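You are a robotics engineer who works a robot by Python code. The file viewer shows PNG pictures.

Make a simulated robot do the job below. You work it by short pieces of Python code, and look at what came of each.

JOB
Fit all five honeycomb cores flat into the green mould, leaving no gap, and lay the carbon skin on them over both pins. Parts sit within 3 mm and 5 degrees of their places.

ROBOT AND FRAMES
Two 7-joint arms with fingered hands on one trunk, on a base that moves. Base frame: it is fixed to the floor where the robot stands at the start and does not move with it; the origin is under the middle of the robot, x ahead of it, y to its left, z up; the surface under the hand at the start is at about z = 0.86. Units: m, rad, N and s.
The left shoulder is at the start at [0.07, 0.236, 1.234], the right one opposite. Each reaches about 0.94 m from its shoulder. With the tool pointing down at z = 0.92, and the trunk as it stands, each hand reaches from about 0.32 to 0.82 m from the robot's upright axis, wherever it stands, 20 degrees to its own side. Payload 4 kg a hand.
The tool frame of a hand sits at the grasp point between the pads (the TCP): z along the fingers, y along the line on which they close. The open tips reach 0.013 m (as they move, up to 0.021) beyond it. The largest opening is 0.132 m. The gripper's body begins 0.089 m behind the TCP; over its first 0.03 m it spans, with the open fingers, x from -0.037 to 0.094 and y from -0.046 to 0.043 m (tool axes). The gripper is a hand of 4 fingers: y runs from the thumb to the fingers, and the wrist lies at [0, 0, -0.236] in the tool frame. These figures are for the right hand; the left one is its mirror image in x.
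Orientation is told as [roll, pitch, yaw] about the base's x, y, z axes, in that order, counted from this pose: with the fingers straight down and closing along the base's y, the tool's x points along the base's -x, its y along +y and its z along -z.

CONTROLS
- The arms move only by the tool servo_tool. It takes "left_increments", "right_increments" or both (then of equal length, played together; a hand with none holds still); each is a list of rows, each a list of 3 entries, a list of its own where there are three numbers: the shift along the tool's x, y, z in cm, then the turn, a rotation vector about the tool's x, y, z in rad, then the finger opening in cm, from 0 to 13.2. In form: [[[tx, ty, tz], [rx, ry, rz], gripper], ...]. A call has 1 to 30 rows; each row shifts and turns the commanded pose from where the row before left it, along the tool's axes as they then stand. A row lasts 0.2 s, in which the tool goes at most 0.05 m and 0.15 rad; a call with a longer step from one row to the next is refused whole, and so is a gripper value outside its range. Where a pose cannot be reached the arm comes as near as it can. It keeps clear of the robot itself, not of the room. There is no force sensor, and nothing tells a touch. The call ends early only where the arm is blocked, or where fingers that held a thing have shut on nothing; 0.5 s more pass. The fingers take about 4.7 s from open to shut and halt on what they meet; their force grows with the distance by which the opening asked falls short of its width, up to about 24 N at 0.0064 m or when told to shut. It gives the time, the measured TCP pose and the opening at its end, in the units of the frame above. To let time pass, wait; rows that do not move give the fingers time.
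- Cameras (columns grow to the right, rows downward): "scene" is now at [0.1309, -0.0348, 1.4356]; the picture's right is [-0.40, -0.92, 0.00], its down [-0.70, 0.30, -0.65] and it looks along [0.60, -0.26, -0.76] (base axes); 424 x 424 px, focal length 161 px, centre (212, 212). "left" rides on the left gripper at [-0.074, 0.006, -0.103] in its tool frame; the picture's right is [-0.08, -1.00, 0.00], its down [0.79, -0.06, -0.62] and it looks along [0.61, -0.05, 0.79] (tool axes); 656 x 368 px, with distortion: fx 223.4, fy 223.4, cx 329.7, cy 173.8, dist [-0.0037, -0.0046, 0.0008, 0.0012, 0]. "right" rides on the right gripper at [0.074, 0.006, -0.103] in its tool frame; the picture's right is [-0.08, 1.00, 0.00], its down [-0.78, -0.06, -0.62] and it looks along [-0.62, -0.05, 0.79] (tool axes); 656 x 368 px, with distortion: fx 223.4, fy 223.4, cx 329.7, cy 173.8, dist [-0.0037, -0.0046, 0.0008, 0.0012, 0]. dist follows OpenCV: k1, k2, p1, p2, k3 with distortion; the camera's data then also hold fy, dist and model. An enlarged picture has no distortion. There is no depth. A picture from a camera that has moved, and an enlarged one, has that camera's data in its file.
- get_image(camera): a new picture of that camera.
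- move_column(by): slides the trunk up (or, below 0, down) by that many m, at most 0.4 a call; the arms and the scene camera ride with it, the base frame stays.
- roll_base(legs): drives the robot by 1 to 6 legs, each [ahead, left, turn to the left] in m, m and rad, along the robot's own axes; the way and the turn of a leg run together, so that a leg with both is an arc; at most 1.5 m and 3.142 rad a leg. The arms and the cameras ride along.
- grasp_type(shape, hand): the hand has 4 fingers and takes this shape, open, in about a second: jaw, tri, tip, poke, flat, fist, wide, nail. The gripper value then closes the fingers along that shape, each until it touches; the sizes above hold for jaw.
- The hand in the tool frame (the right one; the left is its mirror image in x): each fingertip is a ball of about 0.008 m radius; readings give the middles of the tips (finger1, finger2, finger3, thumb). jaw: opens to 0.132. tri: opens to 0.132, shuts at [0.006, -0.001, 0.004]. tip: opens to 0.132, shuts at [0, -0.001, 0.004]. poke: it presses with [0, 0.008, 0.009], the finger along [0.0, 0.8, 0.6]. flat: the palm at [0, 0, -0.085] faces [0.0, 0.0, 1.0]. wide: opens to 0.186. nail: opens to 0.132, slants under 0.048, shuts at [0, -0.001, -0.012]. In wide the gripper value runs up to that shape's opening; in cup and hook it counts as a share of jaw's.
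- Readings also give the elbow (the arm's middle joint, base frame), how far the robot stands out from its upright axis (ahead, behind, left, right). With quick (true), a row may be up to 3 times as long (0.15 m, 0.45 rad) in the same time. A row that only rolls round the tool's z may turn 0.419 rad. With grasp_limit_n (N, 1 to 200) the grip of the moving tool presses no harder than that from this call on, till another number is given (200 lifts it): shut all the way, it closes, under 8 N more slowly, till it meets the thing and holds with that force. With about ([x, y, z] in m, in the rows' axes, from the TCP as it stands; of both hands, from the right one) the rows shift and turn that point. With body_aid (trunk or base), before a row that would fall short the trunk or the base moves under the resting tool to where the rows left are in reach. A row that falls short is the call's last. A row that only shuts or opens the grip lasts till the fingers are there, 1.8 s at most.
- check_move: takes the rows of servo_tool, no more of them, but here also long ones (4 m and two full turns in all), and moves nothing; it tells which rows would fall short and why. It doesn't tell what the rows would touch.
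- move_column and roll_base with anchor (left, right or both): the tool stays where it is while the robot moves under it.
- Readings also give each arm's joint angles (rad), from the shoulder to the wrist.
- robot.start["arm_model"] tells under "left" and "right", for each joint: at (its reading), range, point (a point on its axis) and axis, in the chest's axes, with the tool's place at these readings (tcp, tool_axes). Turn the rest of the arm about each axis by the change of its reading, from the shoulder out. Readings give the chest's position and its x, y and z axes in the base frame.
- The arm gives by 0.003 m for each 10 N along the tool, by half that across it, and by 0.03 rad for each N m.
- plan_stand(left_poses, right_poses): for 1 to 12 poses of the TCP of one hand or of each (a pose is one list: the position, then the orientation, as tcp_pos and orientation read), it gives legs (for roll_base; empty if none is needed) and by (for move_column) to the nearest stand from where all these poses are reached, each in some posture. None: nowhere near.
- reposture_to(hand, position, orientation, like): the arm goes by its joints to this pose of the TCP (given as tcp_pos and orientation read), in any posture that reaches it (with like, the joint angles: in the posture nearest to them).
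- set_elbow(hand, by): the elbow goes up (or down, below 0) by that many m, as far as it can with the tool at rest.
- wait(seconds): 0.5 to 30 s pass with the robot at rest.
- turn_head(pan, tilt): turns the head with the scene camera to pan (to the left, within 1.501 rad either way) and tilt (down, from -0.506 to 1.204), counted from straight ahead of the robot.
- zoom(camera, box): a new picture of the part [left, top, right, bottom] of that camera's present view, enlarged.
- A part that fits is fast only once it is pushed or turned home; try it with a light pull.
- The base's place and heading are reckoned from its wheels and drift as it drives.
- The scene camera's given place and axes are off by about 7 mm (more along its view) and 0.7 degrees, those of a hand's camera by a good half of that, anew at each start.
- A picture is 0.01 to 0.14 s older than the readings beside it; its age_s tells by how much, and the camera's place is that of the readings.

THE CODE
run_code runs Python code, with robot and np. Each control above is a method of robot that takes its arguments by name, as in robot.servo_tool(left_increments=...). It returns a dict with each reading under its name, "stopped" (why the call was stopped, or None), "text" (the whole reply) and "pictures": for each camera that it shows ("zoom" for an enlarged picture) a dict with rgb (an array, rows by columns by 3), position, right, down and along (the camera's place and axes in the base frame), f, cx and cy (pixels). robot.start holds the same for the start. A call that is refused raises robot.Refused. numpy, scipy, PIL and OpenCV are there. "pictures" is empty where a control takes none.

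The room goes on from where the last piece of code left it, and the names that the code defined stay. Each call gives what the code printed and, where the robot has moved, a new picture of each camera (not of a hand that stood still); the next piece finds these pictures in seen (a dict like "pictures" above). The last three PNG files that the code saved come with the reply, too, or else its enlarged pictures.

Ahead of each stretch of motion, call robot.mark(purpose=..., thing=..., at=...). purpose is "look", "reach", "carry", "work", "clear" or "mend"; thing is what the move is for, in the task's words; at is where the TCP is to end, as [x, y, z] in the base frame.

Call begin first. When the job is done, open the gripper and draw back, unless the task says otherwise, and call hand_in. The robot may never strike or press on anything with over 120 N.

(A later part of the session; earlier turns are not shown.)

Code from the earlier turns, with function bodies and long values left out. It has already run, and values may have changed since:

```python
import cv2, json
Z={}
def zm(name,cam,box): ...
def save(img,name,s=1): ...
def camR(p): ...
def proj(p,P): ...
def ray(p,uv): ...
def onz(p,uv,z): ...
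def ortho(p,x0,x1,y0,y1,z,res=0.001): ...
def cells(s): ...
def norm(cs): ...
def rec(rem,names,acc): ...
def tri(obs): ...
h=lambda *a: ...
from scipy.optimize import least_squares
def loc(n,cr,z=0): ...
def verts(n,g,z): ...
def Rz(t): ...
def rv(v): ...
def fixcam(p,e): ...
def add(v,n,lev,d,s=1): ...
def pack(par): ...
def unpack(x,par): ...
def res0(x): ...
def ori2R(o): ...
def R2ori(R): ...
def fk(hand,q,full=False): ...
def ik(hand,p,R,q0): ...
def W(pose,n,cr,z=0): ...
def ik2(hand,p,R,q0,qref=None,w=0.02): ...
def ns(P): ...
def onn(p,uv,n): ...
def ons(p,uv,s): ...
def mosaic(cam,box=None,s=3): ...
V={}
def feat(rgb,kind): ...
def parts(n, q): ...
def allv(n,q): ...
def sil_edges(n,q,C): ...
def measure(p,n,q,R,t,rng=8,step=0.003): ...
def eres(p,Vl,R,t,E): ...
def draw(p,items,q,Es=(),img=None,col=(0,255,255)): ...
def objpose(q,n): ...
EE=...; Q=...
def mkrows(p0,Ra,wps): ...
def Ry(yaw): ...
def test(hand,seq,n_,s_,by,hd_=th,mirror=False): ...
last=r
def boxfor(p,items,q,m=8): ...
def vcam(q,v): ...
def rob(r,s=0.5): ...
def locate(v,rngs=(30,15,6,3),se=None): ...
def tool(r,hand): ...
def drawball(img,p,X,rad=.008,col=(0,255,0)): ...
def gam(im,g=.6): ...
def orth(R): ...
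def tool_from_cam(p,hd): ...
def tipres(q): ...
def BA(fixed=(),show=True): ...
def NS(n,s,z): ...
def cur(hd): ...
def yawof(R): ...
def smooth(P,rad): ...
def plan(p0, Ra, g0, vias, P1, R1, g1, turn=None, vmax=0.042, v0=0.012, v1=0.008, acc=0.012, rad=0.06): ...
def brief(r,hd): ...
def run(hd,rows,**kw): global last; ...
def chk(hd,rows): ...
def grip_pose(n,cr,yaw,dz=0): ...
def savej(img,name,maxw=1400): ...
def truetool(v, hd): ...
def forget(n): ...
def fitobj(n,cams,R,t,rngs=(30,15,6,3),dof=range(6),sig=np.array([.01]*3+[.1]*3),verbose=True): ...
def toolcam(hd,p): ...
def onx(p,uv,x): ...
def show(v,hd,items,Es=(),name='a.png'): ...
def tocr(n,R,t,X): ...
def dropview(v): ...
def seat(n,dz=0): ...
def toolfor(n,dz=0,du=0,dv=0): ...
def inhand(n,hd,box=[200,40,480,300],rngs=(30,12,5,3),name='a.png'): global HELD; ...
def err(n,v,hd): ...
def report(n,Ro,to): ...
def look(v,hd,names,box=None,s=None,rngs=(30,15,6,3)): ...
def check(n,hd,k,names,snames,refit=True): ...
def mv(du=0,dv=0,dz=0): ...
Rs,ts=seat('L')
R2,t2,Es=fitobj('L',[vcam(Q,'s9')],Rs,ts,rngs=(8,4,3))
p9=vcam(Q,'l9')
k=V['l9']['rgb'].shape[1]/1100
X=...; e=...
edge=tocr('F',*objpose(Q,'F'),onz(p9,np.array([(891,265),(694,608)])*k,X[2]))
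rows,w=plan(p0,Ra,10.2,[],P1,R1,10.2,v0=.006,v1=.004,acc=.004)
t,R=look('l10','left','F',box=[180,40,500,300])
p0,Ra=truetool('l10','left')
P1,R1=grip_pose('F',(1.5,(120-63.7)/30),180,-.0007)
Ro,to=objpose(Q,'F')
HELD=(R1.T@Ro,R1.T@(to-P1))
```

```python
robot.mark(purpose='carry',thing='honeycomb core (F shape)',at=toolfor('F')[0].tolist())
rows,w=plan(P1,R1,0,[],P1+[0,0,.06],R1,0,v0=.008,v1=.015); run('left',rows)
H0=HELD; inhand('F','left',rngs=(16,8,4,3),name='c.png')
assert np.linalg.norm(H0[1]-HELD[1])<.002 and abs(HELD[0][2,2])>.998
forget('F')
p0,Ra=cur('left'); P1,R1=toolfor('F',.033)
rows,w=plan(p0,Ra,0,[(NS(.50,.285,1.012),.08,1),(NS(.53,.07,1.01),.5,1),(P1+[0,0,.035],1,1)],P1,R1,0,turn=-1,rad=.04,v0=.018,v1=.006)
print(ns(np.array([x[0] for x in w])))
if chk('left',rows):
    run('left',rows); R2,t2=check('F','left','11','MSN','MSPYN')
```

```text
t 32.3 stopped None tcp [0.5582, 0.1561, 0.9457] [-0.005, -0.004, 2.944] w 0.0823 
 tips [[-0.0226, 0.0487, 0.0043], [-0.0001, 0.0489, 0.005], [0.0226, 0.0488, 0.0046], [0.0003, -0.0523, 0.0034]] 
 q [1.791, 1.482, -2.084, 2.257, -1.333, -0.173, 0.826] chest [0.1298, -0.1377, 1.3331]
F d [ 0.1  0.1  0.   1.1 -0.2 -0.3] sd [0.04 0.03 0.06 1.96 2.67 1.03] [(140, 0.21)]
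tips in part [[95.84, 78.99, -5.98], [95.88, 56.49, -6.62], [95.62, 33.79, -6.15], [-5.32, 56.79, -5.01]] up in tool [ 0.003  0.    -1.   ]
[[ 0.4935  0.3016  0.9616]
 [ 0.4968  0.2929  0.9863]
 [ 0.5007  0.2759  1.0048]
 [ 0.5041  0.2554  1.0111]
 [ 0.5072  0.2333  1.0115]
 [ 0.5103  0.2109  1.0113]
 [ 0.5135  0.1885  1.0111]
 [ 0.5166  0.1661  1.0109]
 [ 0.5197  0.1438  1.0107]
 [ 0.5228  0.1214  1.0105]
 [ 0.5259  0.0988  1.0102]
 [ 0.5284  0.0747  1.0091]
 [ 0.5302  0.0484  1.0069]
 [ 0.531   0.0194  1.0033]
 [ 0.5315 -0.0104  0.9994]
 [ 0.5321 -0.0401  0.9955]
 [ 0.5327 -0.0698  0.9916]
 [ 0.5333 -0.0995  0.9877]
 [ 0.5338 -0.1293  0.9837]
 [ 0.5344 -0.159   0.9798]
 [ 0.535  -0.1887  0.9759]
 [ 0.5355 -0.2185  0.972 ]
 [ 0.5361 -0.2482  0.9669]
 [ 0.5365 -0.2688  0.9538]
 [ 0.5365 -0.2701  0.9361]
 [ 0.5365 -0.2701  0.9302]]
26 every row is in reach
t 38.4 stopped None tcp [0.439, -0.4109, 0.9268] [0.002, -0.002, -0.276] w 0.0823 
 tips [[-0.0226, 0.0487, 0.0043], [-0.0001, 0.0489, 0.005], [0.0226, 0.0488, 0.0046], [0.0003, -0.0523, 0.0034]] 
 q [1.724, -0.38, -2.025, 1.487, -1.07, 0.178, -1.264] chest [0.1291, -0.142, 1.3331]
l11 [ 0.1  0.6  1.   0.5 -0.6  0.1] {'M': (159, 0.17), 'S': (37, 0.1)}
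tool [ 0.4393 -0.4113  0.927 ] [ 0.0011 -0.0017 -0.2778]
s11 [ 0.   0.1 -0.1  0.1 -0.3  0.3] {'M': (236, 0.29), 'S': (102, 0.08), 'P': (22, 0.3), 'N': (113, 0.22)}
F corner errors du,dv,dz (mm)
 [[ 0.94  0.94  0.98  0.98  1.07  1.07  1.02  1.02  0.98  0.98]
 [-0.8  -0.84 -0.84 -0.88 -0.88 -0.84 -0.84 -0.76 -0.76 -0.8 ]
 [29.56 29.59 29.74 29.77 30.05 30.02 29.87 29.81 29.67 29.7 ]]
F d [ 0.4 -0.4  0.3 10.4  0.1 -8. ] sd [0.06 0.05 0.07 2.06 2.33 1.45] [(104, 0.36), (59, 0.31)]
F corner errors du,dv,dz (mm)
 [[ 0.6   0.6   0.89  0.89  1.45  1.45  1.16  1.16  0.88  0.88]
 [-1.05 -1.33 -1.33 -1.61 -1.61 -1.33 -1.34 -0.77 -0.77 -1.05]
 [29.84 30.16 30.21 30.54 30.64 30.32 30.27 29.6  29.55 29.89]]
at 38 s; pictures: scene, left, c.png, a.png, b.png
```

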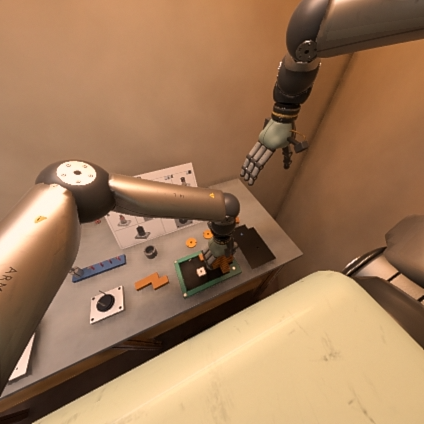

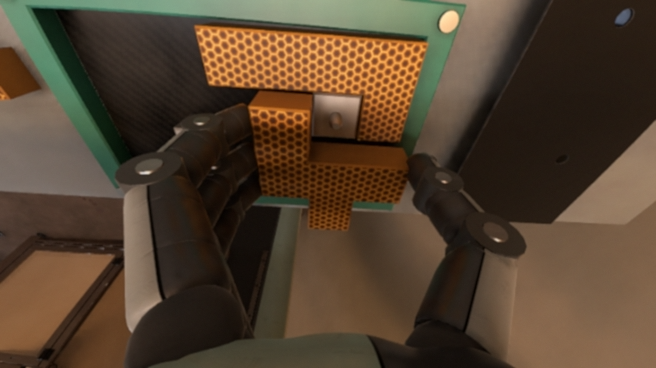

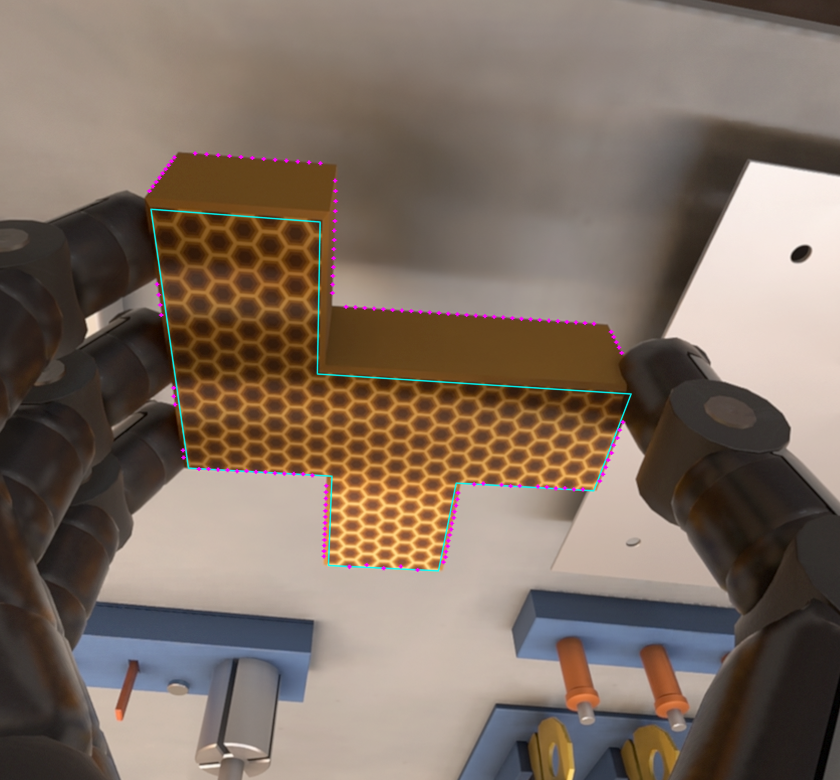

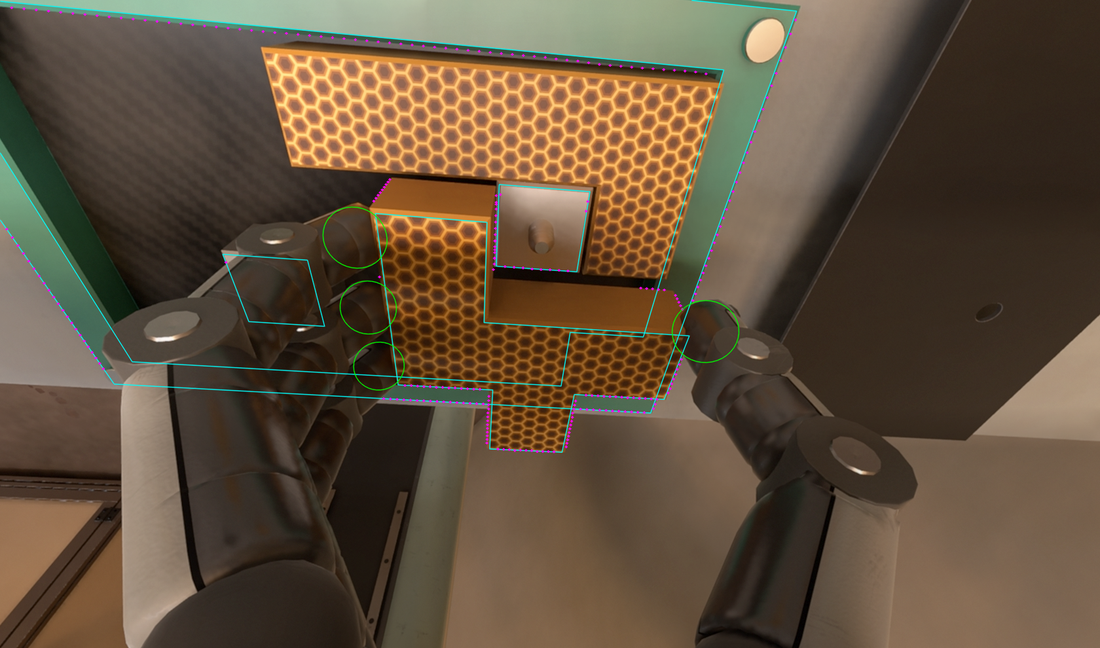

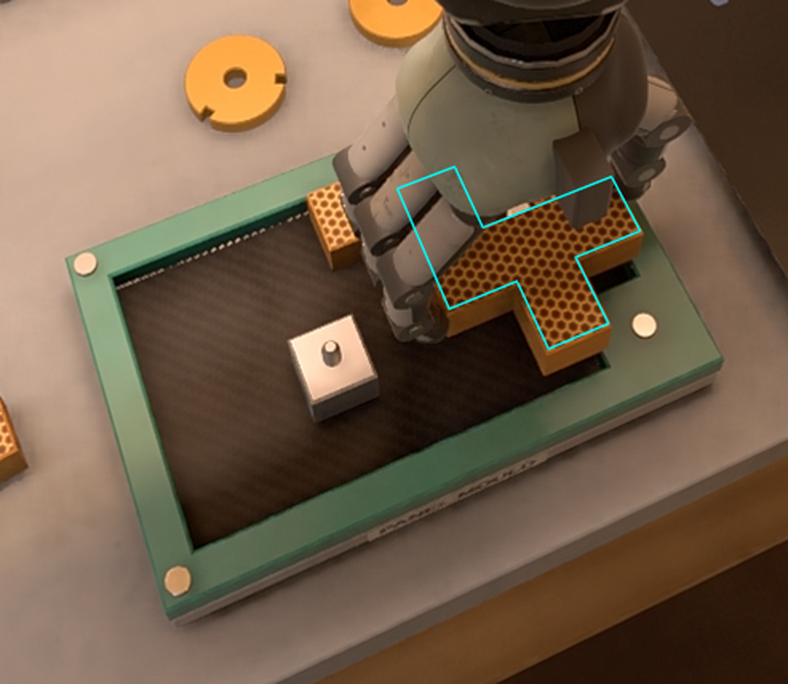

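```python
Rs,ts=seat('L'); RL,tL,Es=fitobj('L',[vcam(Q,'l11'),vcam(Q,'s9')],Rs,ts,rngs=(12,8,4,3)); report('L',RL,tL)
p=vcam(Q,'l11'); im=draw(p,[('L',RL,tL),('M',*objpose(Q,'M'))],Q,[Es[0]],img=gam(p['rgb'],.7)); save(im[0:520,330:1250],'a.png',1.4)
p0,Ra=truetool('l11','left'); P1,R1=toolfor('F',.004,dv=.0004)
chk('left',mkrows(p0,Ra,[(P1+[0,0,z],R1,0) for z in (.024,.02,.01,0)]))
```

```text
L d [-0.8  0.3  0.6 -6.3 -6.3 13.2] sd [0.03 0.06 0.05 2.22 1.43 0.41] [(145, 0.11), (111, 0.28)]
L corner errors du,dv,dz (mm)
 [[-0.19 -0.2   0.58  0.58  0.19  0.2 ]
 [ 1.6   0.04  0.03  0.41  0.42  1.6 ]
 [ 0.47  0.98  0.52  0.4   0.63  0.24]]
4 every row is in reach
at 38 s; pictures: scene, a.png
```

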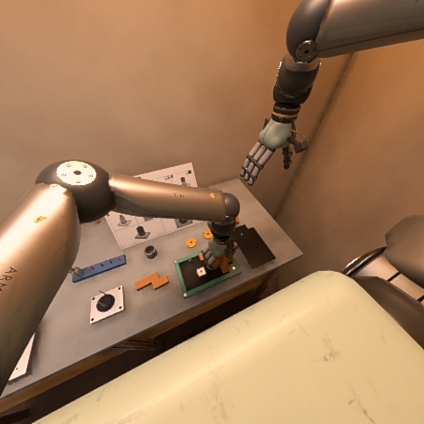

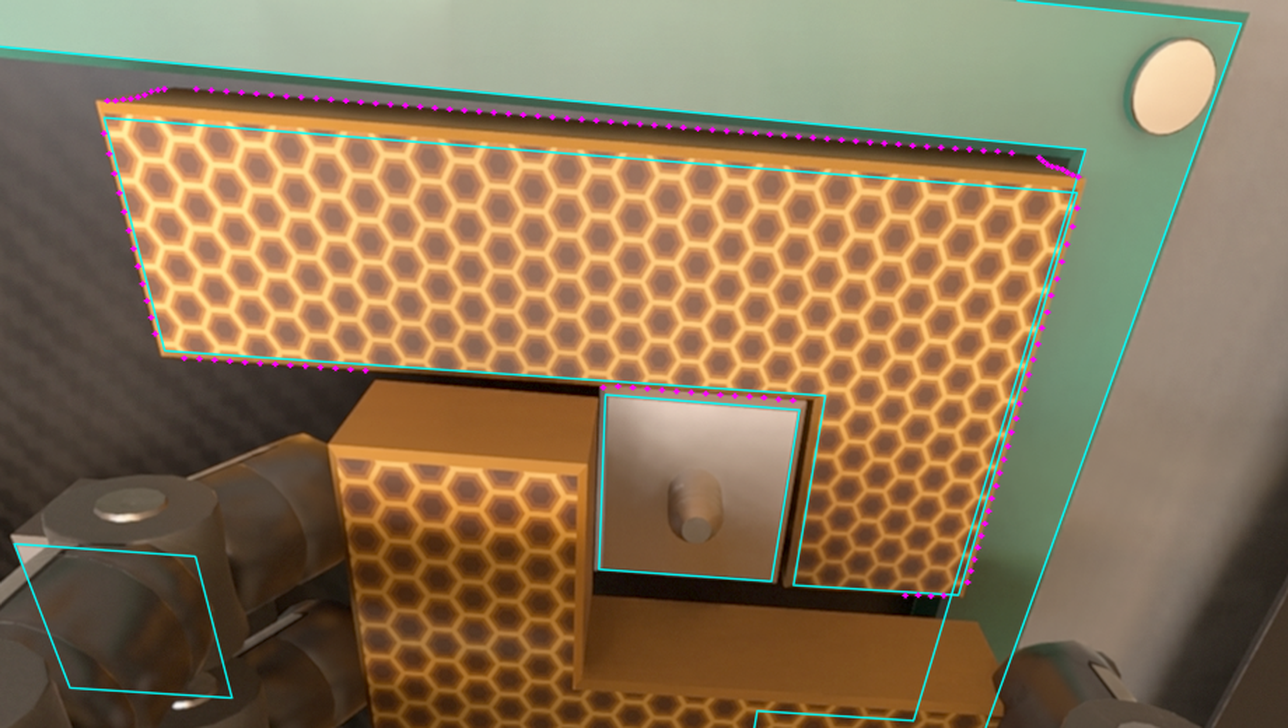

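```python
p0,Ra=truetool('l11','left'); P1,R1=toolfor('F',.0255,dv=.0006)
run('left',mkrows(p0,Ra,[(P1+[0,0,.002],R1,0),(P1,R1,0)]))
R2,t2=check('F','left','12','MS','MSN')
```

```text
t 39.0 stopped None tcp [0.4385, -0.4107, 0.9227] [0.005, 0.009, -0.276] w 0.0823 
 tips [[-0.0226, 0.0487, 0.0043], [-0.0001, 0.0489, 0.005], [0.0226, 0.0488, 0.0046], [0.0003, -0.0523, 0.0034]] 
 q [1.716, -0.38, -2.03, 1.482, -1.07, 0.183, -1.267] chest [0.1291, -0.142, 1.3331]
l12 [0.1 1.7 0.6 0.9 0.6 0.6] {'M': (150, 0.19), 'S': (35, 0.1)}
tool [ 0.4385 -0.4092  0.9239] [ 0.0053  0.0068 -0.2774]
s12 [ 0.   0.4 -0.3  0.4 -0.2  0.4] {'M': (242, 0.29), 'S': (97, 0.05), 'N': (113, 0.23)}
F corner errors du,dv,dz (mm)
 [[-0.91 -0.91 -0.88 -0.88 -0.82 -0.82 -0.85 -0.85 -0.88 -0.88]
 [ 0.82  0.79  0.79  0.76  0.76  0.79  0.79  0.85  0.85  0.82]
 [26.89 27.04 26.92 27.08 26.86 26.7  26.82 26.5  26.61 26.77]]
F d [ 0.3 -0.2  0.2  4.7  2.7 -1.3] sd [0.04 0.05 0.06 1.87 2.26 1.3 ] [(97, 0.26), (56, 0.51)]
F corner errors du,dv,dz (mm)
 [[-0.98 -0.98 -0.92 -0.91 -0.78 -0.78 -0.85 -0.85 -0.92 -0.92]
 [ 0.57  0.5   0.51  0.44  0.44  0.5   0.5   0.64  0.64  0.57]
 [27.19 27.45 27.22 27.49 27.03 26.77 27.   26.46 26.69 26.96]]
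at 39 s; pictures: scene, left, a.png, b.png
```

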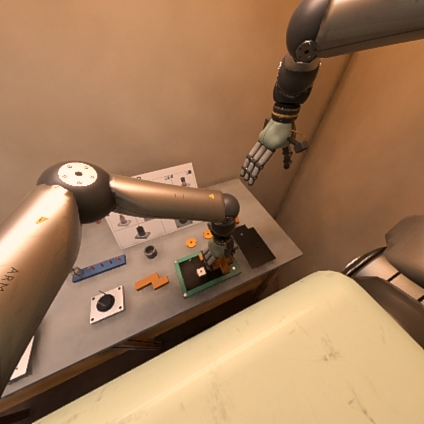

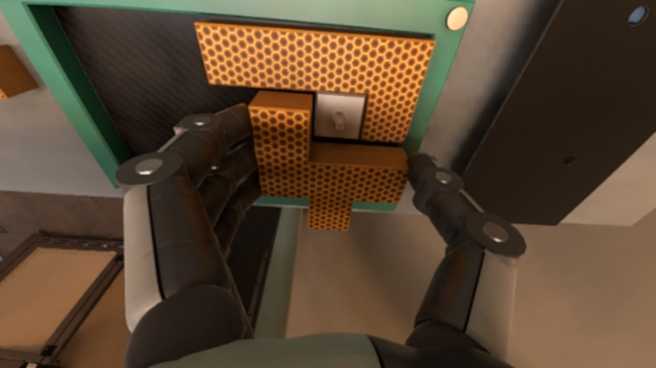

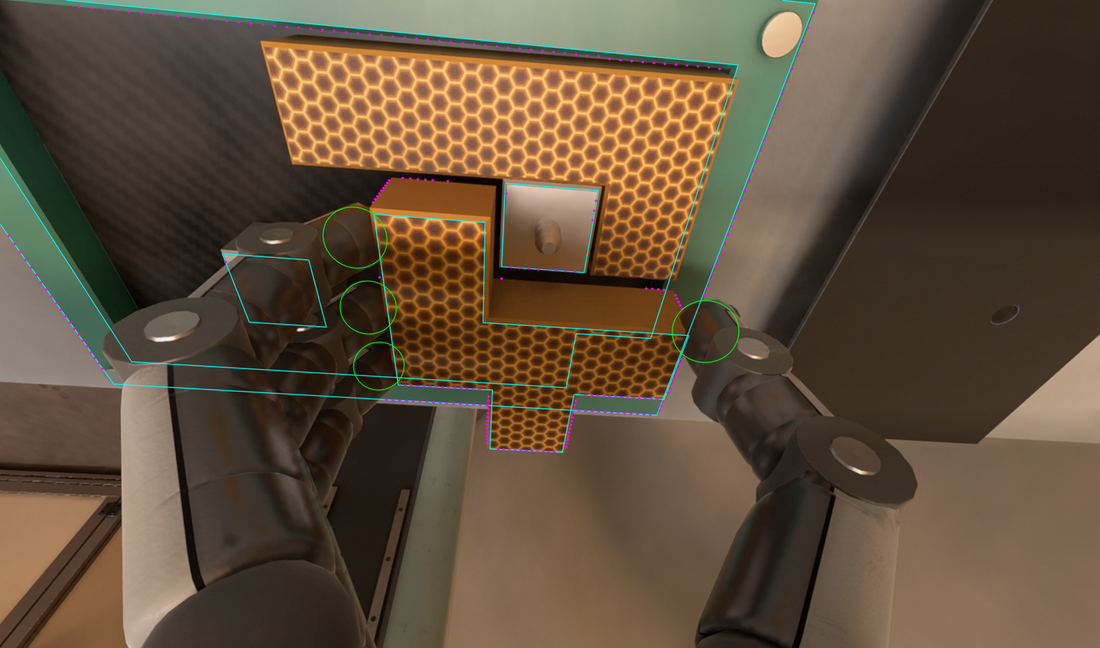

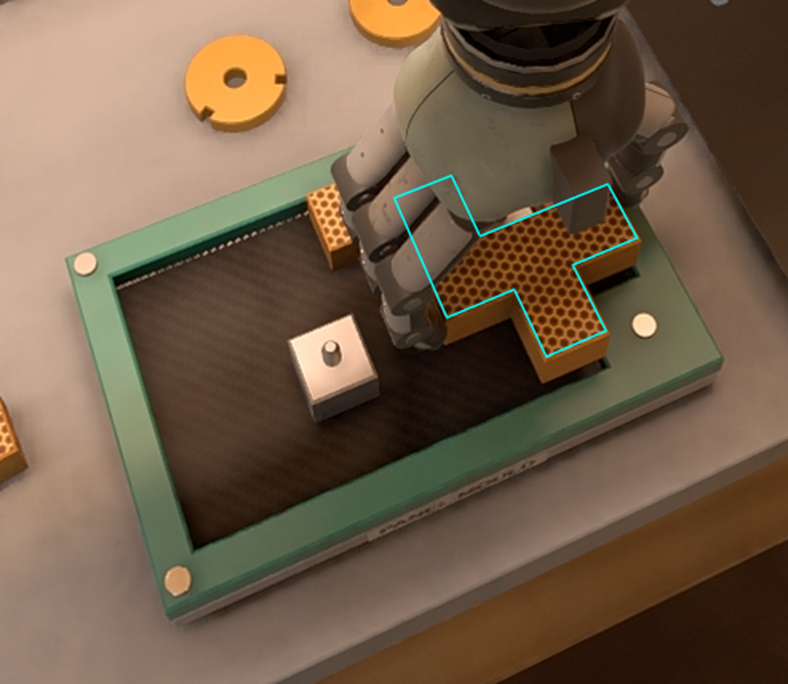

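```python
p0,Ra=truetool('l12','left')
rows=mkrows(p0,Ra,[(p0+mv(a,b,-z),Ra,0) for a,b,z in ((.3,0,3),(.3,0,6.5),(.4,-.4,10),(.4,-.5,14),(.5,-.6,18),(.6,-.7,22))]); run('left',rows)
R2,t2=check('F','left','13','MS','MSN')
RL,tL,Es=fitobj('L',[vcam(Q,'l13')],RL,tL,rngs=(8,4,3),dof=(0,1,5)); report('L',RL,tL)
```

```text
t 40.5 stopped None tcp [0.4397, -0.4105, 0.9005] [-0.002, 0.004, -0.279] w 0.0819 
 tips [[-0.0226, 0.0487, 0.0043], [-0.0001, 0.0489, 0.005], [0.0226, 0.0488, 0.0046], [0.0003, -0.0523, 0.0034]] 
 q [1.634, -0.377, -2.032, 1.436, -1.094, 0.124, -1.316] chest [0.1288, -0.1419, 1.3333]
l13 [-0.8  1.3  0.2  0.4 -1.  -2. ] {'M': (150, 0.13), 'S': (27, 0.05)}
tool [ 0.4398 -0.4093  0.9017] [ 0.0041  0.0061 -0.2779]
s13 [ 0.   0.3 -0.1  0.3 -0.3  0.4] {'M': (238, 0.28), 'S': (98, 0.06), 'N': (112, 0.18)}
F corner errors du,dv,dz (mm)
 [[-1.12 -1.12 -1.08 -1.08 -0.99 -0.99 -1.03 -1.03 -1.08 -1.08]
 [-0.47 -0.52 -0.52 -0.56 -0.56 -0.52 -0.52 -0.43 -0.43 -0.47]
 [ 4.66  4.77  4.68  4.81  4.63  4.51  4.6   4.35  4.44  4.56]]
F d [-0.  -0.1  0.2  4.5 -3.4  0.9] sd [0.07 0.06 0.07 2.13 2.36 1.65] [(74, 0.34), (73, 0.41)]
F corner errors du,dv,dz (mm)
 [[-1.13 -1.13 -1.11 -1.11 -1.07 -1.07 -1.09 -1.09 -1.11 -1.11]
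 [-0.52 -0.54 -0.54 -0.56 -0.56 -0.54 -0.54 -0.5  -0.5  -0.52]
 [ 4.67  4.94  4.91  5.19  5.12  4.85  4.89  4.33  4.36  4.64]]
L d [  0.1   1.    0.    0.    0.  -12. ] sd [0.02 0.02 0.55] [(93, 0.38)]
L corner errors du,dv,dz (mm)
 [[-0.92 -0.92 -0.85 -0.85 -0.89 -0.89]
 [ 0.91  0.77  0.77  0.8   0.81  0.91]
 [ 0.47  0.98  0.52  0.4   0.63  0.24]]
at 41 s; pictures: scene, left, a.png, b.png
```

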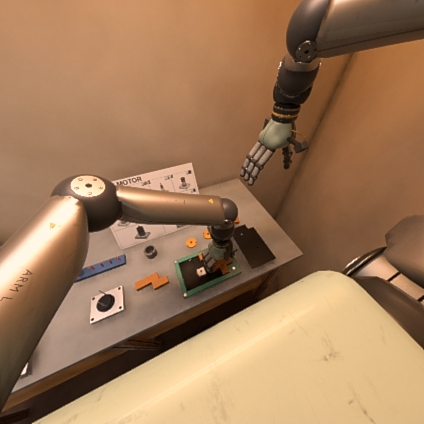

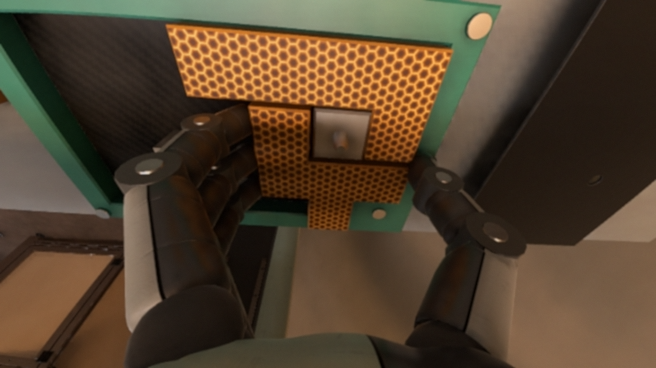

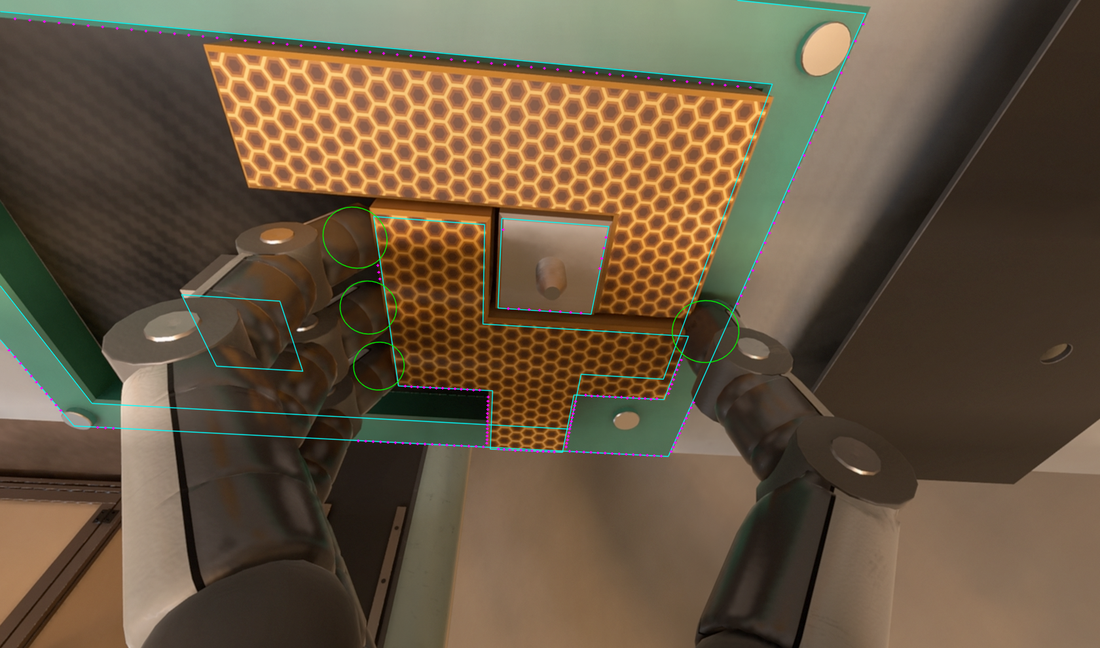

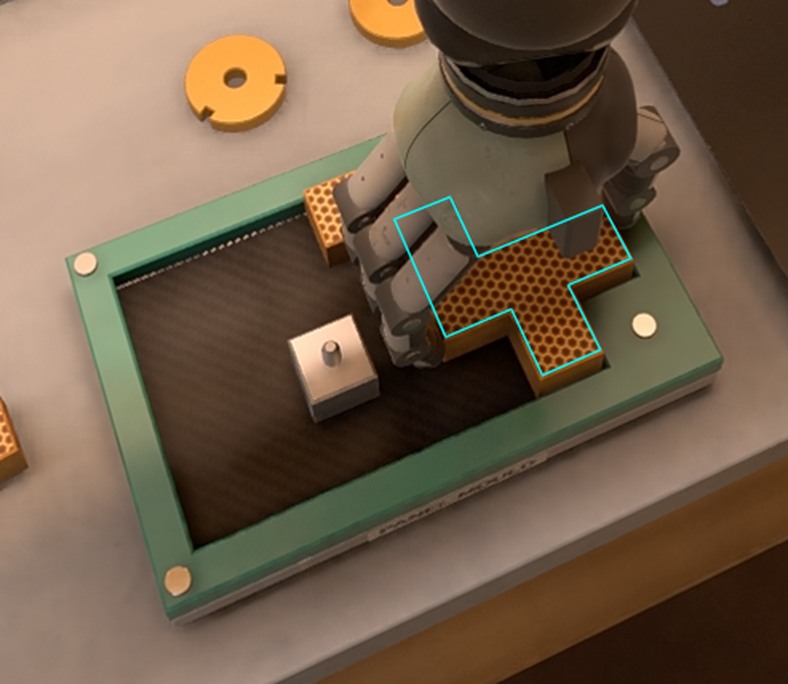

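```python
p0,Ra=truetool('l13','left'); pe=p0+mv(1.9,0,-1.0)
run('left',mkrows(p0,Ra,[(pe,Ra,0),(pe,Ra,0),(pe,Ra,9.8)]))
look('l14','left','MS',box=[60,0,620,330]); look('s14','scene','MSN')
RF,tF,Es=fitobj('F',[vcam(Q,'l14'),vcam(Q,'s14')],*seat('F',.0005),rngs=(12,8,4,3)); report('F',RF,tF)
RL,tL,Es=fitobj('L',[vcam(Q,'l14')],RL,tL,rngs=(8,4,3),dof=(0,1,5)); report('L',RL,tL)
show('l14','left',[('F',RF,tF),('L',RL,tL)])
```

```text
t 42.6 stopped None tcp [0.4392, -0.4114, 0.8996] [0.0, 0.007, -0.278] w 0.0986 
 tips [[-0.0228, 0.0571, 0.0055], [-0.0001, 0.0559, 0.0051], [0.0229, 0.0571, 0.0051], [0.0007, -0.0616, 0.0031]] 
 q [1.632, -0.382, -2.033, 1.429, -1.093, 0.126, -1.318] chest [0.129, -0.1417, 1.3332]
l14 [ 1.  -0.1 -0.2  0.8 -1.6 -1.1] {'M': (169, 0.15), 'S': (28, 0.07)}
tool [ 0.4391 -0.4107  0.9001] [ 0.0017  0.0078 -0.2772]
s14 [-0.1  0.3 -0.3  0.4 -0.3  0.3] {'M': (242, 0.28), 'S': (98, 0.06), 'N': (112, 0.19)}
F d [  1.1  -0.1   1.2  13.9 -18.1 -12.3] sd [0.06 0.05 0.08 1.92 2.4  1.31] [(97, 0.42), (75, 0.44)]
F corner errors du,dv,dz (mm)
 [[-1.25 -1.24 -0.87 -0.86 -0.13 -0.14 -0.51 -0.52 -0.88 -0.88]
 [-1.2  -1.55 -1.55 -1.91 -1.9  -1.55 -1.55 -0.82 -0.83 -1.19]
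 [ 0.75  1.28  1.69  2.24  3.03  2.5   2.09  0.99  0.6   1.15]]
L d [-0.1 -0.1  0.   0.   0.   0. ] sd [0.02 0.02 0.52] [(92, 0.39)]
L corner errors du,dv,dz (mm)
 [[-0.84 -0.84 -0.77 -0.77 -0.81 -0.81]
 [ 0.94  0.8   0.8   0.84  0.84  0.94]
 [ 0.47  0.98  0.52  0.4   0.63  0.24]]
at 43 s; pictures: scene, left, a.png
```

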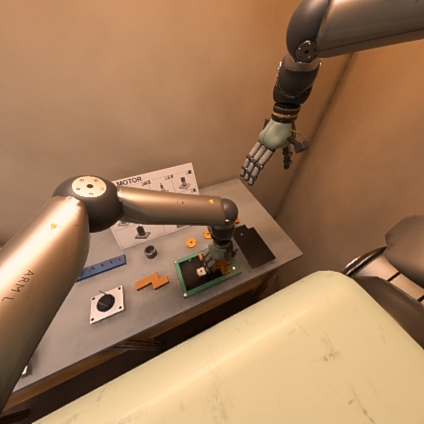

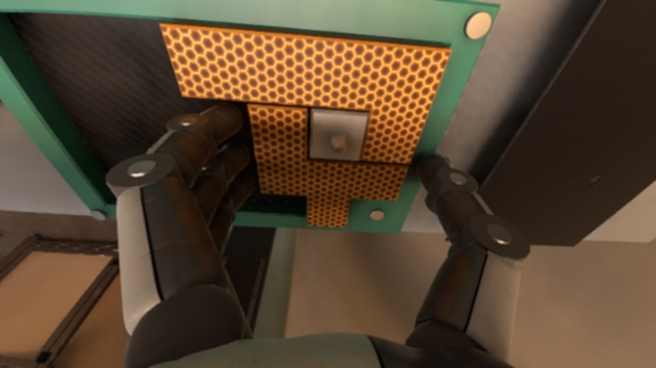

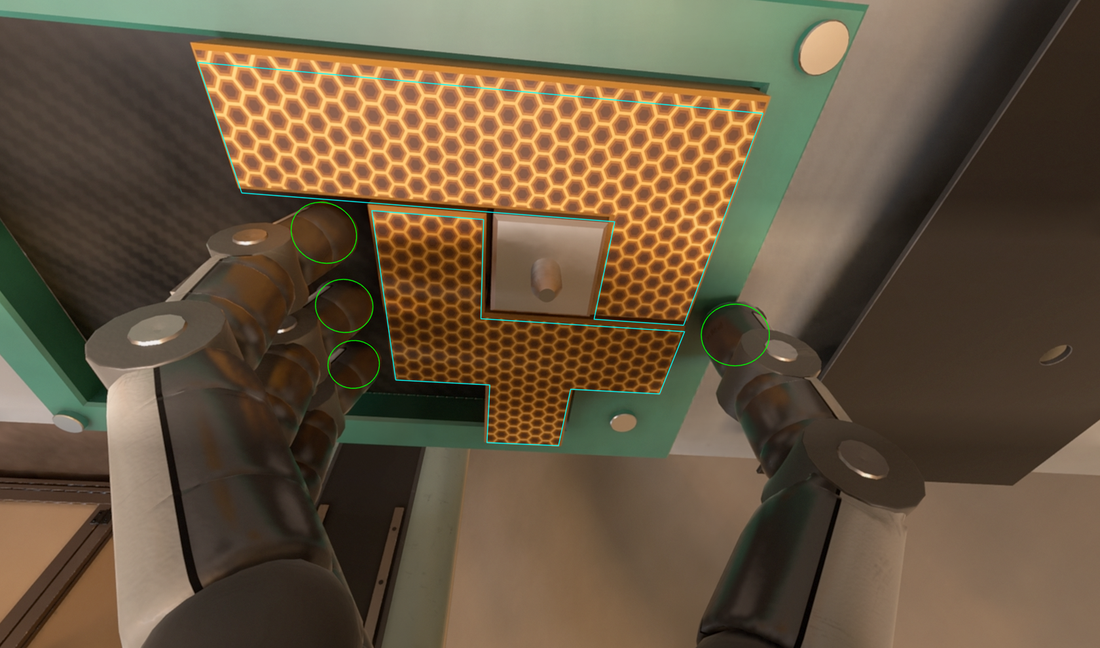

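```python
TRES=.0002; TN=900
def rect(p,R,t):
    g=(np.arange(TN)-TN/2)*TRES; X,Y=np.meshgrid(g,g,indexing='ij'); P=np.stack([X,Y,0*X],-1)@R.T+t
    uv=(proj(p,P)-.5).astype(np.float32); uv[(P-p['position'])@p['along']<.02]=-10
    im=cv2.remap(p['rgb'][...,:2].astype(np.float32).sum(-1),uv[...,0],uv[...,1],cv2.INTER_CUBIC)
    im=np.log(np.maximum(im,0)+10); return cv2.GaussianBlur(im,(0,0),1.5)-cv2.GaussianBlur(im,(0,0),14)
TEX={}
def maketex(n,p,R,t):
    m=np.zeros((TN,TN),np.uint8); v=verts(n,.0028,0)[:,:2]/TRES+TN/2; cv2.fillPoly(m,[v[:,::-1].round().astype(np.int32)],1)
    m=cv2.erode(m,np.ones((37,37),np.uint8)); TEX[n]=(rect(p,R,t),[(i,j) for i in range(0,TN,14) for j in range(0,TN,14) if m[i,j]])
def texfit(n,cams,R,t,dof=range(6),sig=np.array([.01]*3+[.1]*3),it=2,verbose=True):
    T_,C=TEX[n]; dof=list(dof); x=np.zeros(6); hw,sr=18,12
    def mk(x): return rv(x[3:])@R,t+x[:3]
    for _ in range(it):
        Rc,tc=mk(x); obs=[]
        for p in cams:
            I=rect(p,Rc,tc); A=[];B=[]
            for i,j in C:
                c=cv2.matchTemplate(I[i-hw-sr:i+hw+sr+1,j-hw-sr:j+hw+sr+1],T_[i-hw:i+hw+1,j-hw:j+hw+1],cv2.TM_CCOEFF_NORMED)
                a,b=np.unravel_index(c.argmax(),c.shape)
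                if c[a,b]<(.8 if p['cam']=='scene' else .88) or min(a,b)==0 or max(a,b)==2*sr: continue
                da=.5*(c[a-1,b]-c[a+1,b])/(c[a-1,b]-2*c[a,b]+c[a+1,b]); db=.5*(c[a,b-1]-c[a,b+1])/(c[a,b-1]-2*c[a,b]+c[a,b+1])
                A.append([(i-TN/2)*TRES,(j-TN/2)*TRES,0]); B.append([(i+a+da-sr-TN/2)*TRES,(j+b+db-sr-TN/2)*TRES,0])
            if len(A)>3: obs.append((p,np.array(A),proj(p,np.array(B)@Rc.T+tc)))
        if not obs: print(n,'no texture'); return R,t
        def f(y):
            z=np.zeros(6); z[dof]=y; Rz_,tz=mk(z)
            return np.r_[rob(np.concatenate([(proj(p,A@Rz_.T+tz)-U).ravel() for p,A,U in obs]),.5),z/sig]
        s=least_squares(f,x[dof],x_scale=.001); x[dof]=s.x
    Rc,tc=mk(x)
    if verbose: print(n,'tex d',(x*1000).round(1),[(p['cam'],len(A),float(np.median(np.linalg.norm(proj(p,A@Rc.T+tc)-U,axis=1)).round(2))) for p,A,U in obs])
    return Rc,tc
maketex('L',vcam(Q,'l3'),*objpose(Q,'L')); maketex('F',vcam(Q,'l10'),*objpose(Q,'F'))
IN={}
for n in 'LF':
    for cams in (['l14'],['l14','s14']):
        IN[n]=texfit(n,[vcam(Q,v) for v in cams],*seat(n,.0005)); report(n,*IN[n])
show('l14','left',[(n,*IN[n]) for n in IN])
```

```text
L tex d [ 0.8  0.3 -0.6  6.3  7.1 -1. ] [('left', 294, 0.1)]
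L corner errors du,dv,dz (mm)
 [[-0.55 -0.56 -0.61 -0.61 -0.58 -0.58]
 [-0.6  -0.48 -0.48 -0.51 -0.51 -0.6 ]
 [-0.02 -0.5   0.01  0.12 -0.13  0.23]]
L tex d [ 0.8  0.3 -0.6  6.2  7.1 -1. ] [('left', 294, 0.1), ('scene', 4, 0.6)]
L corner errors du,dv,dz (mm)
 [[-0.55 -0.55 -0.61 -0.61 -0.58 -0.58]
 [-0.6  -0.48 -0.48 -0.51 -0.51 -0.6 ]
 [-0.02 -0.5   0.01  0.12 -0.13  0.23]]
F tex d [ 0.3  0.6 -0.2  0.6 -0.1 -0.8] [('left', 294, 0.04)]
F corner errors du,dv,dz (mm)
 [[-0.7  -0.7  -0.67 -0.67 -0.62 -0.62 -0.65 -0.65 -0.67 -0.67]
 [-0.14 -0.16 -0.16 -0.19 -0.19 -0.16 -0.16 -0.11 -0.11 -0.14]
 [ 0.31  0.32  0.32  0.34  0.33  0.31  0.32  0.28  0.28  0.3 ]]
F tex d [ 0.1  0.7 -0.4 -0.8  3.   0.6] [('left', 294, 0.17), ('scene', 194, 0.3)]
F corner errors du,dv,dz (mm)
 [[-0.61 -0.61 -0.62 -0.62 -0.66 -0.66 -0.64 -0.64 -0.62 -0.62]
 [ 0.1   0.12  0.12  0.14  0.14  0.12  0.12  0.09  0.09  0.1 ]
 [ 0.2   0.16  0.08  0.03 -0.12 -0.08  0.    0.1   0.17  0.13]]
at 43 s; pictures: a.png
```

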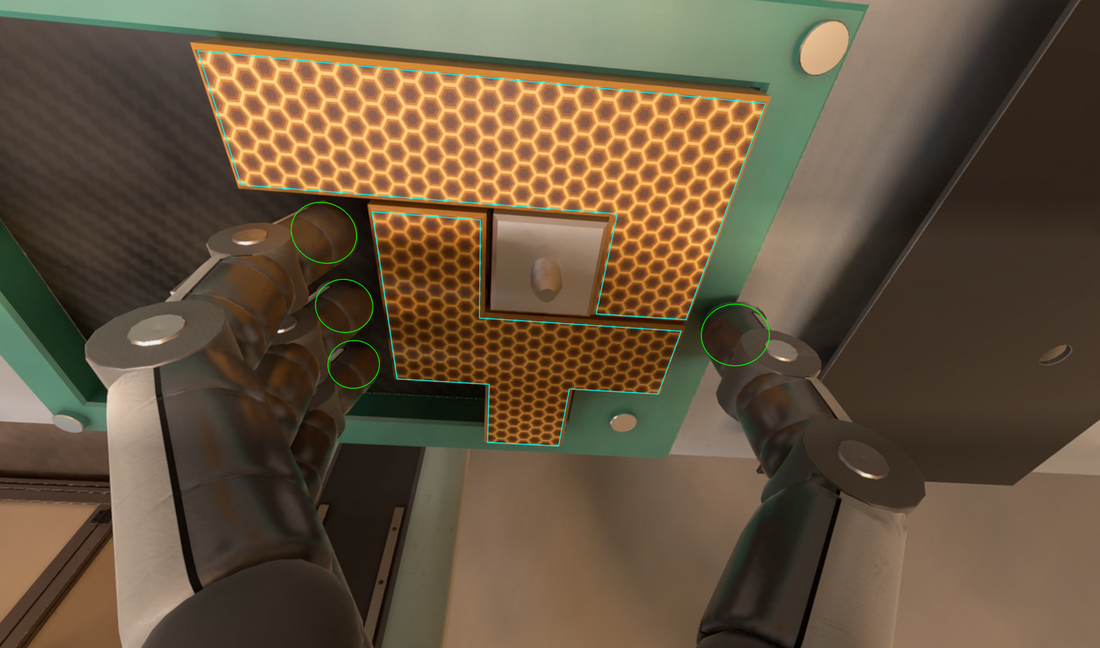

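```python
p0,Ra=truetool('l14','left'); P1,R1=grip_pose('N',(.91,.5),90,.03)
rows,w=plan(p0,Ra,9.8,[(p0+[0,0,.06],0,0),(P1+[0,0,.045],1,1)],P1,R1,4.4,rad=.035,v0=.012,v1=.008)
if chk('left',rows):
    robot.mark(purpose='reach',thing='honeycomb core (N shape)',at=P1.tolist()); run('left',rows)
    t,R=look('l15','left','NM',box=[100,0,560,330]); print(P1,R2ori(R1)); look('s15','scene','MSPY')
    print(tocr('N',*objpose(Q,'N'),np.array(last['left_fingertips'])@R.T+t))
    show('l15','left',[('N',*objpose(Q,'N'))],[EE['l15','N']]); show('s15','scene',[(n,*IN[n]) for n in IN]+[(n,*objpose(Q,n)) for n in 'YPS'],name='b.png')
```

```text
17 every row is in reach
t 47.0 stopped None tcp [0.5684, -0.1201, 0.9139] [0.004, 0.003, 1.386] w 0.0432 
 tips [[-0.0229, 0.0298, 0.0048], [0.0011, 0.0291, 0.005], [0.0227, 0.03, 0.0051], [-0.0002, -0.0315, 0.0043]] 
 q [1.614, 0.567, -1.991, 2.042, -1.194, -0.143, -0.04] chest [0.1309, -0.1416, 1.3351]
l15 [-1.8 -0.2 -2.2 -0.7 -0.1  1.5] {'N': (96, 0.24), 'M': (141, 0.23)}
tool [ 0.5684 -0.1191  0.9145] [0.0023 0.0054 1.3864]
[ 0.5695 -0.1204  0.9147] [0.     0.     1.3862]
s15 [-0.5 -1.2 -1.4 -1.4 -0.   0.2] {'M': (289, 0.22), 'S': (133, 0.17), 'P': (102, 0.18), 'Y': (116, 0.14)}
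[[  3.32  46.16  24.91]
 [ 27.32  45.46  24.83]
 [ 48.92  46.35  24.85]
 [ 26.01 -15.14  25.39]]
at 47 s; pictures: scene, left, a.png, b.png
```

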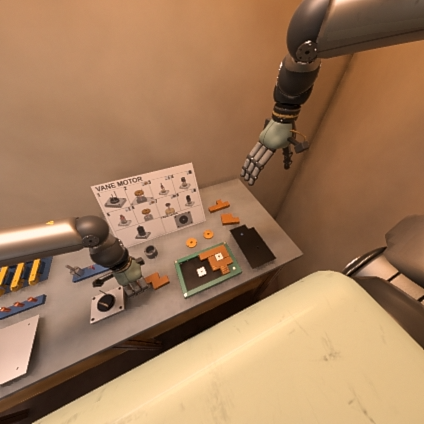

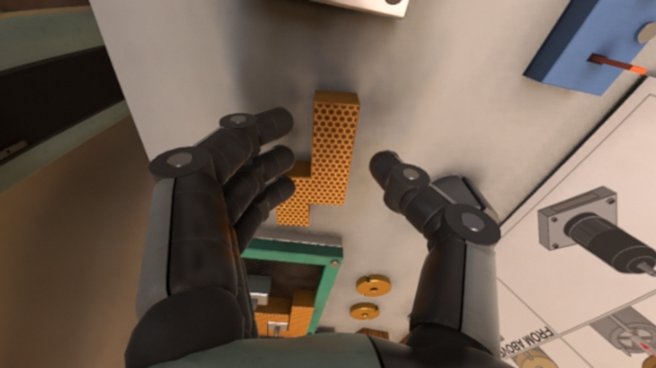

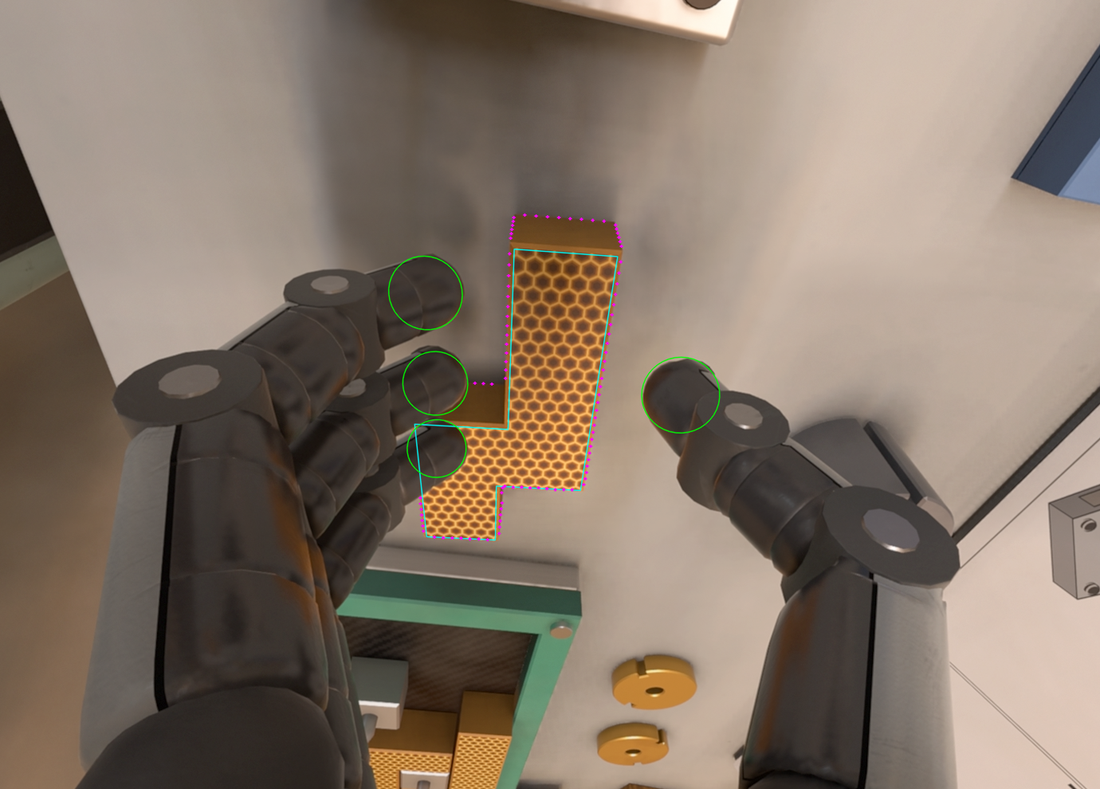

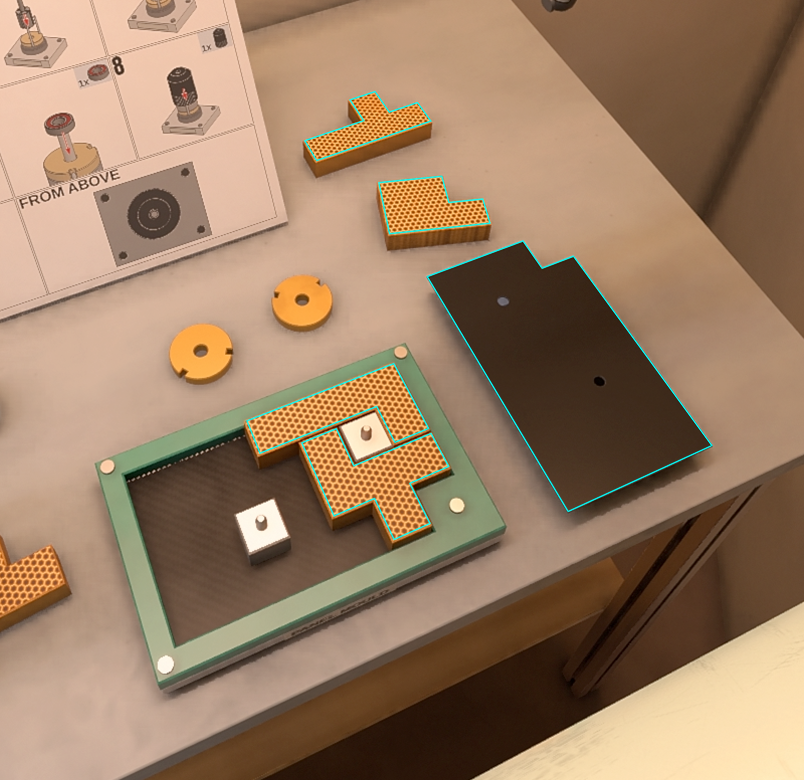

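```python
maketex('N',vcam(Q,'l15'),*objpose(Q,'N'))
Cp=np.array(last['chest position']); CR=orth(np.array(last['chest axes']).T)
qr=np.array(last['right_joint angles'])
PY,RY=grip_pose('Y',(2.5,1),90,.03); print(ns(PY))
for tgt in [(0.72,-.47,1.15),(0.72,-.5,1.08),(0.75,-.52,1.05),(0.8,-.5,1.03),(.7,-.58,1.08),(.62,-.58,1.1),(.84,-.43,1.0)]:
    P=NS(*tgt); q,e=ik2('right',CR.T@(P-Cp),CR.T@RY,np.array([1.8,.5,-2,1.3,-1,.3,-.8]))
    path=[fk('right',qr+(q-qr)*a,1) for a in np.linspace(0,1,11)]; X=np.array([CR@p[0]+Cp for p in path])
    u=(X[-1]-X[0])/np.linalg.norm(X[-1]-X[0]); dev=np.linalg.norm(np.cross(X-X[0],u),axis=1).max()
    print(tgt,q.round(2),round(e,3),'dev',dev.round(3)); print(ns(X).round(2).T)
```

```text
[[ 0.8477 -0.4168  0.9147]]
(0.72, -0.47, 1.15) [ 2.32  0.77 -2.4   1.57 -1.32  0.51 -0.93] 0.0 dev 0.144
[[ 0.61  0.59  0.57  0.57  0.58  0.61  0.63  0.65  0.67  0.7   0.72]
 [-0.46 -0.53 -0.57 -0.58 -0.55 -0.51 -0.45 -0.41 -0.39 -0.41 -0.47]
 [ 1.24  1.25  1.22  1.18  1.13  1.1   1.08  1.07  1.07  1.1   1.15]]
(0.72, -0.5, 1.08) [ 2.14  0.88 -2.3   1.54 -1.31  0.36 -1.  ] 0.0 dev 0.151
[[ 0.61  0.59  0.58  0.57  0.58  0.6   0.62  0.64  0.67  0.69  0.72]
 [-0.46 -0.53 -0.58 -0.6  -0.59 -0.55 -0.5  -0.46 -0.44 -0.45 -0.5 ]
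 [ 1.24  1.24  1.22  1.17  1.12  1.08  1.05  1.03  1.02  1.04  1.08]]
(0.75, -0.52, 1.05) [ 2.01  0.83 -2.26  1.36 -1.28  0.36 -1.11] 0.0 dev 0.157
[[ 0.61  0.6   0.58  0.58  0.59  0.6   0.63  0.66  0.68  0.71  0.75]
 [-0.46 -0.54 -0.59 -0.61 -0.61 -0.57 -0.53 -0.49 -0.47 -0.48 -0.52]
 [ 1.24  1.24  1.22  1.17  1.11  1.06  1.02  1.    0.99  1.    1.05]]
(0.8, -0.5, 1.03) [ 1.88  0.66 -2.24  1.1  -1.25  0.43 -1.16] 0.0 dev 0.173
[[ 0.61  0.6   0.59  0.59  0.6   0.62  0.65  0.68  0.71  0.75  0.8 ]
 [-0.46 -0.54 -0.6  -0.62 -0.61 -0.57 -0.52 -0.48 -0.45 -0.46 -0.5 ]
 [ 1.24  1.24  1.21  1.15  1.09  1.03  0.98  0.96  0.95  0.97  1.03]]
(0.7, -0.58, 1.08) [ 2.17  1.01 -2.33  1.46 -1.37  0.33 -1.22] 0.0 dev 0.141
[[ 0.61  0.59  0.58  0.56  0.57  0.58  0.6   0.63  0.65  0.68  0.7 ]
 [-0.46 -0.54 -0.6  -0.62 -0.62 -0.6  -0.56 -0.53 -0.52 -0.53 -0.58]
 [ 1.24  1.25  1.23  1.18  1.13  1.08  1.05  1.02  1.02  1.04  1.08]]
(0.62, -0.58, 1.1) [ 2.5   1.19 -2.53  1.78 -1.45  0.28 -1.13] 0.0 dev 0.12
[[ 0.61  0.58  0.56  0.54  0.54  0.55  0.57  0.59  0.6   0.61  0.62]
 [-0.46 -0.54 -0.6  -0.62 -0.61 -0.58 -0.55 -0.52 -0.51 -0.53 -0.58]
 [ 1.24  1.25  1.23  1.19  1.14  1.1   1.07  1.06  1.05  1.07  1.1 ]]
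(0.84, -0.43, 1.0) [ 1.76  0.45 -2.22  0.9  -1.21  0.48 -1.1 ] 0.0 dev 0.195
[[ 0.61  0.61  0.6   0.6   0.61  0.64  0.66  0.69  0.72  0.77  0.84]
 [-0.46 -0.54 -0.6  -0.62 -0.6  -0.55 -0.49 -0.43 -0.4  -0.4  -0.43]
 [ 1.24  1.24  1.2   1.13  1.06  0.99  0.95  0.92  0.91  0.93  1.  ]]
at 47 s; pictures: none, as the robot has not moved
```

```python
robot.mark(purpose='reach',thing='honeycomb core (Y shape)',at=PY.tolist())
for tgt in [(0.73,-.48,1.08),(0.72,-.5,1.08),(.7,-.54,1.07),(.66,-.56,1.08)]:
    P=NS(*tgt); q,e=ik2('right',CR.T@(P-Cp),CR.T@RY,np.array([1.8,.5,-2,1.3,-1,.3,-.8]))
    try:
        last=robot.reposture_to(hand='right',position=P.tolist(),orientation=R2ori(RY).tolist(),like=q.tolist()); print(tgt,q); brief(last,'right'); break
    except robot.Refused as ex: print(tgt,ex)
```

```text
(0.73, -0.48, 1.08) [ 2.1232  0.8252 -2.2941  1.5312 -1.2872  0.3757 -0.9576]
t 49.1 stopped stopped (right hand): the arm was blocked; the commanded pose is now the measured one tcp [0.4058, -0.7098, 1.2315] [0.177, -0.142, -0.361] w 0.1318 
 tips [[0.023, 0.074, 0.0049], [0.0001, 0.0738, 0.0056], [-0.0225, 0.0744, 0.0051], [0.0005, -0.075, 0.0037]] 
 q [0.161, 2.166, -0.051, 1.915, -1.216, 0.689, 0.538] chest [0.1329, -0.139, 1.3334]
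at 49 s; pictures: scene, right
```

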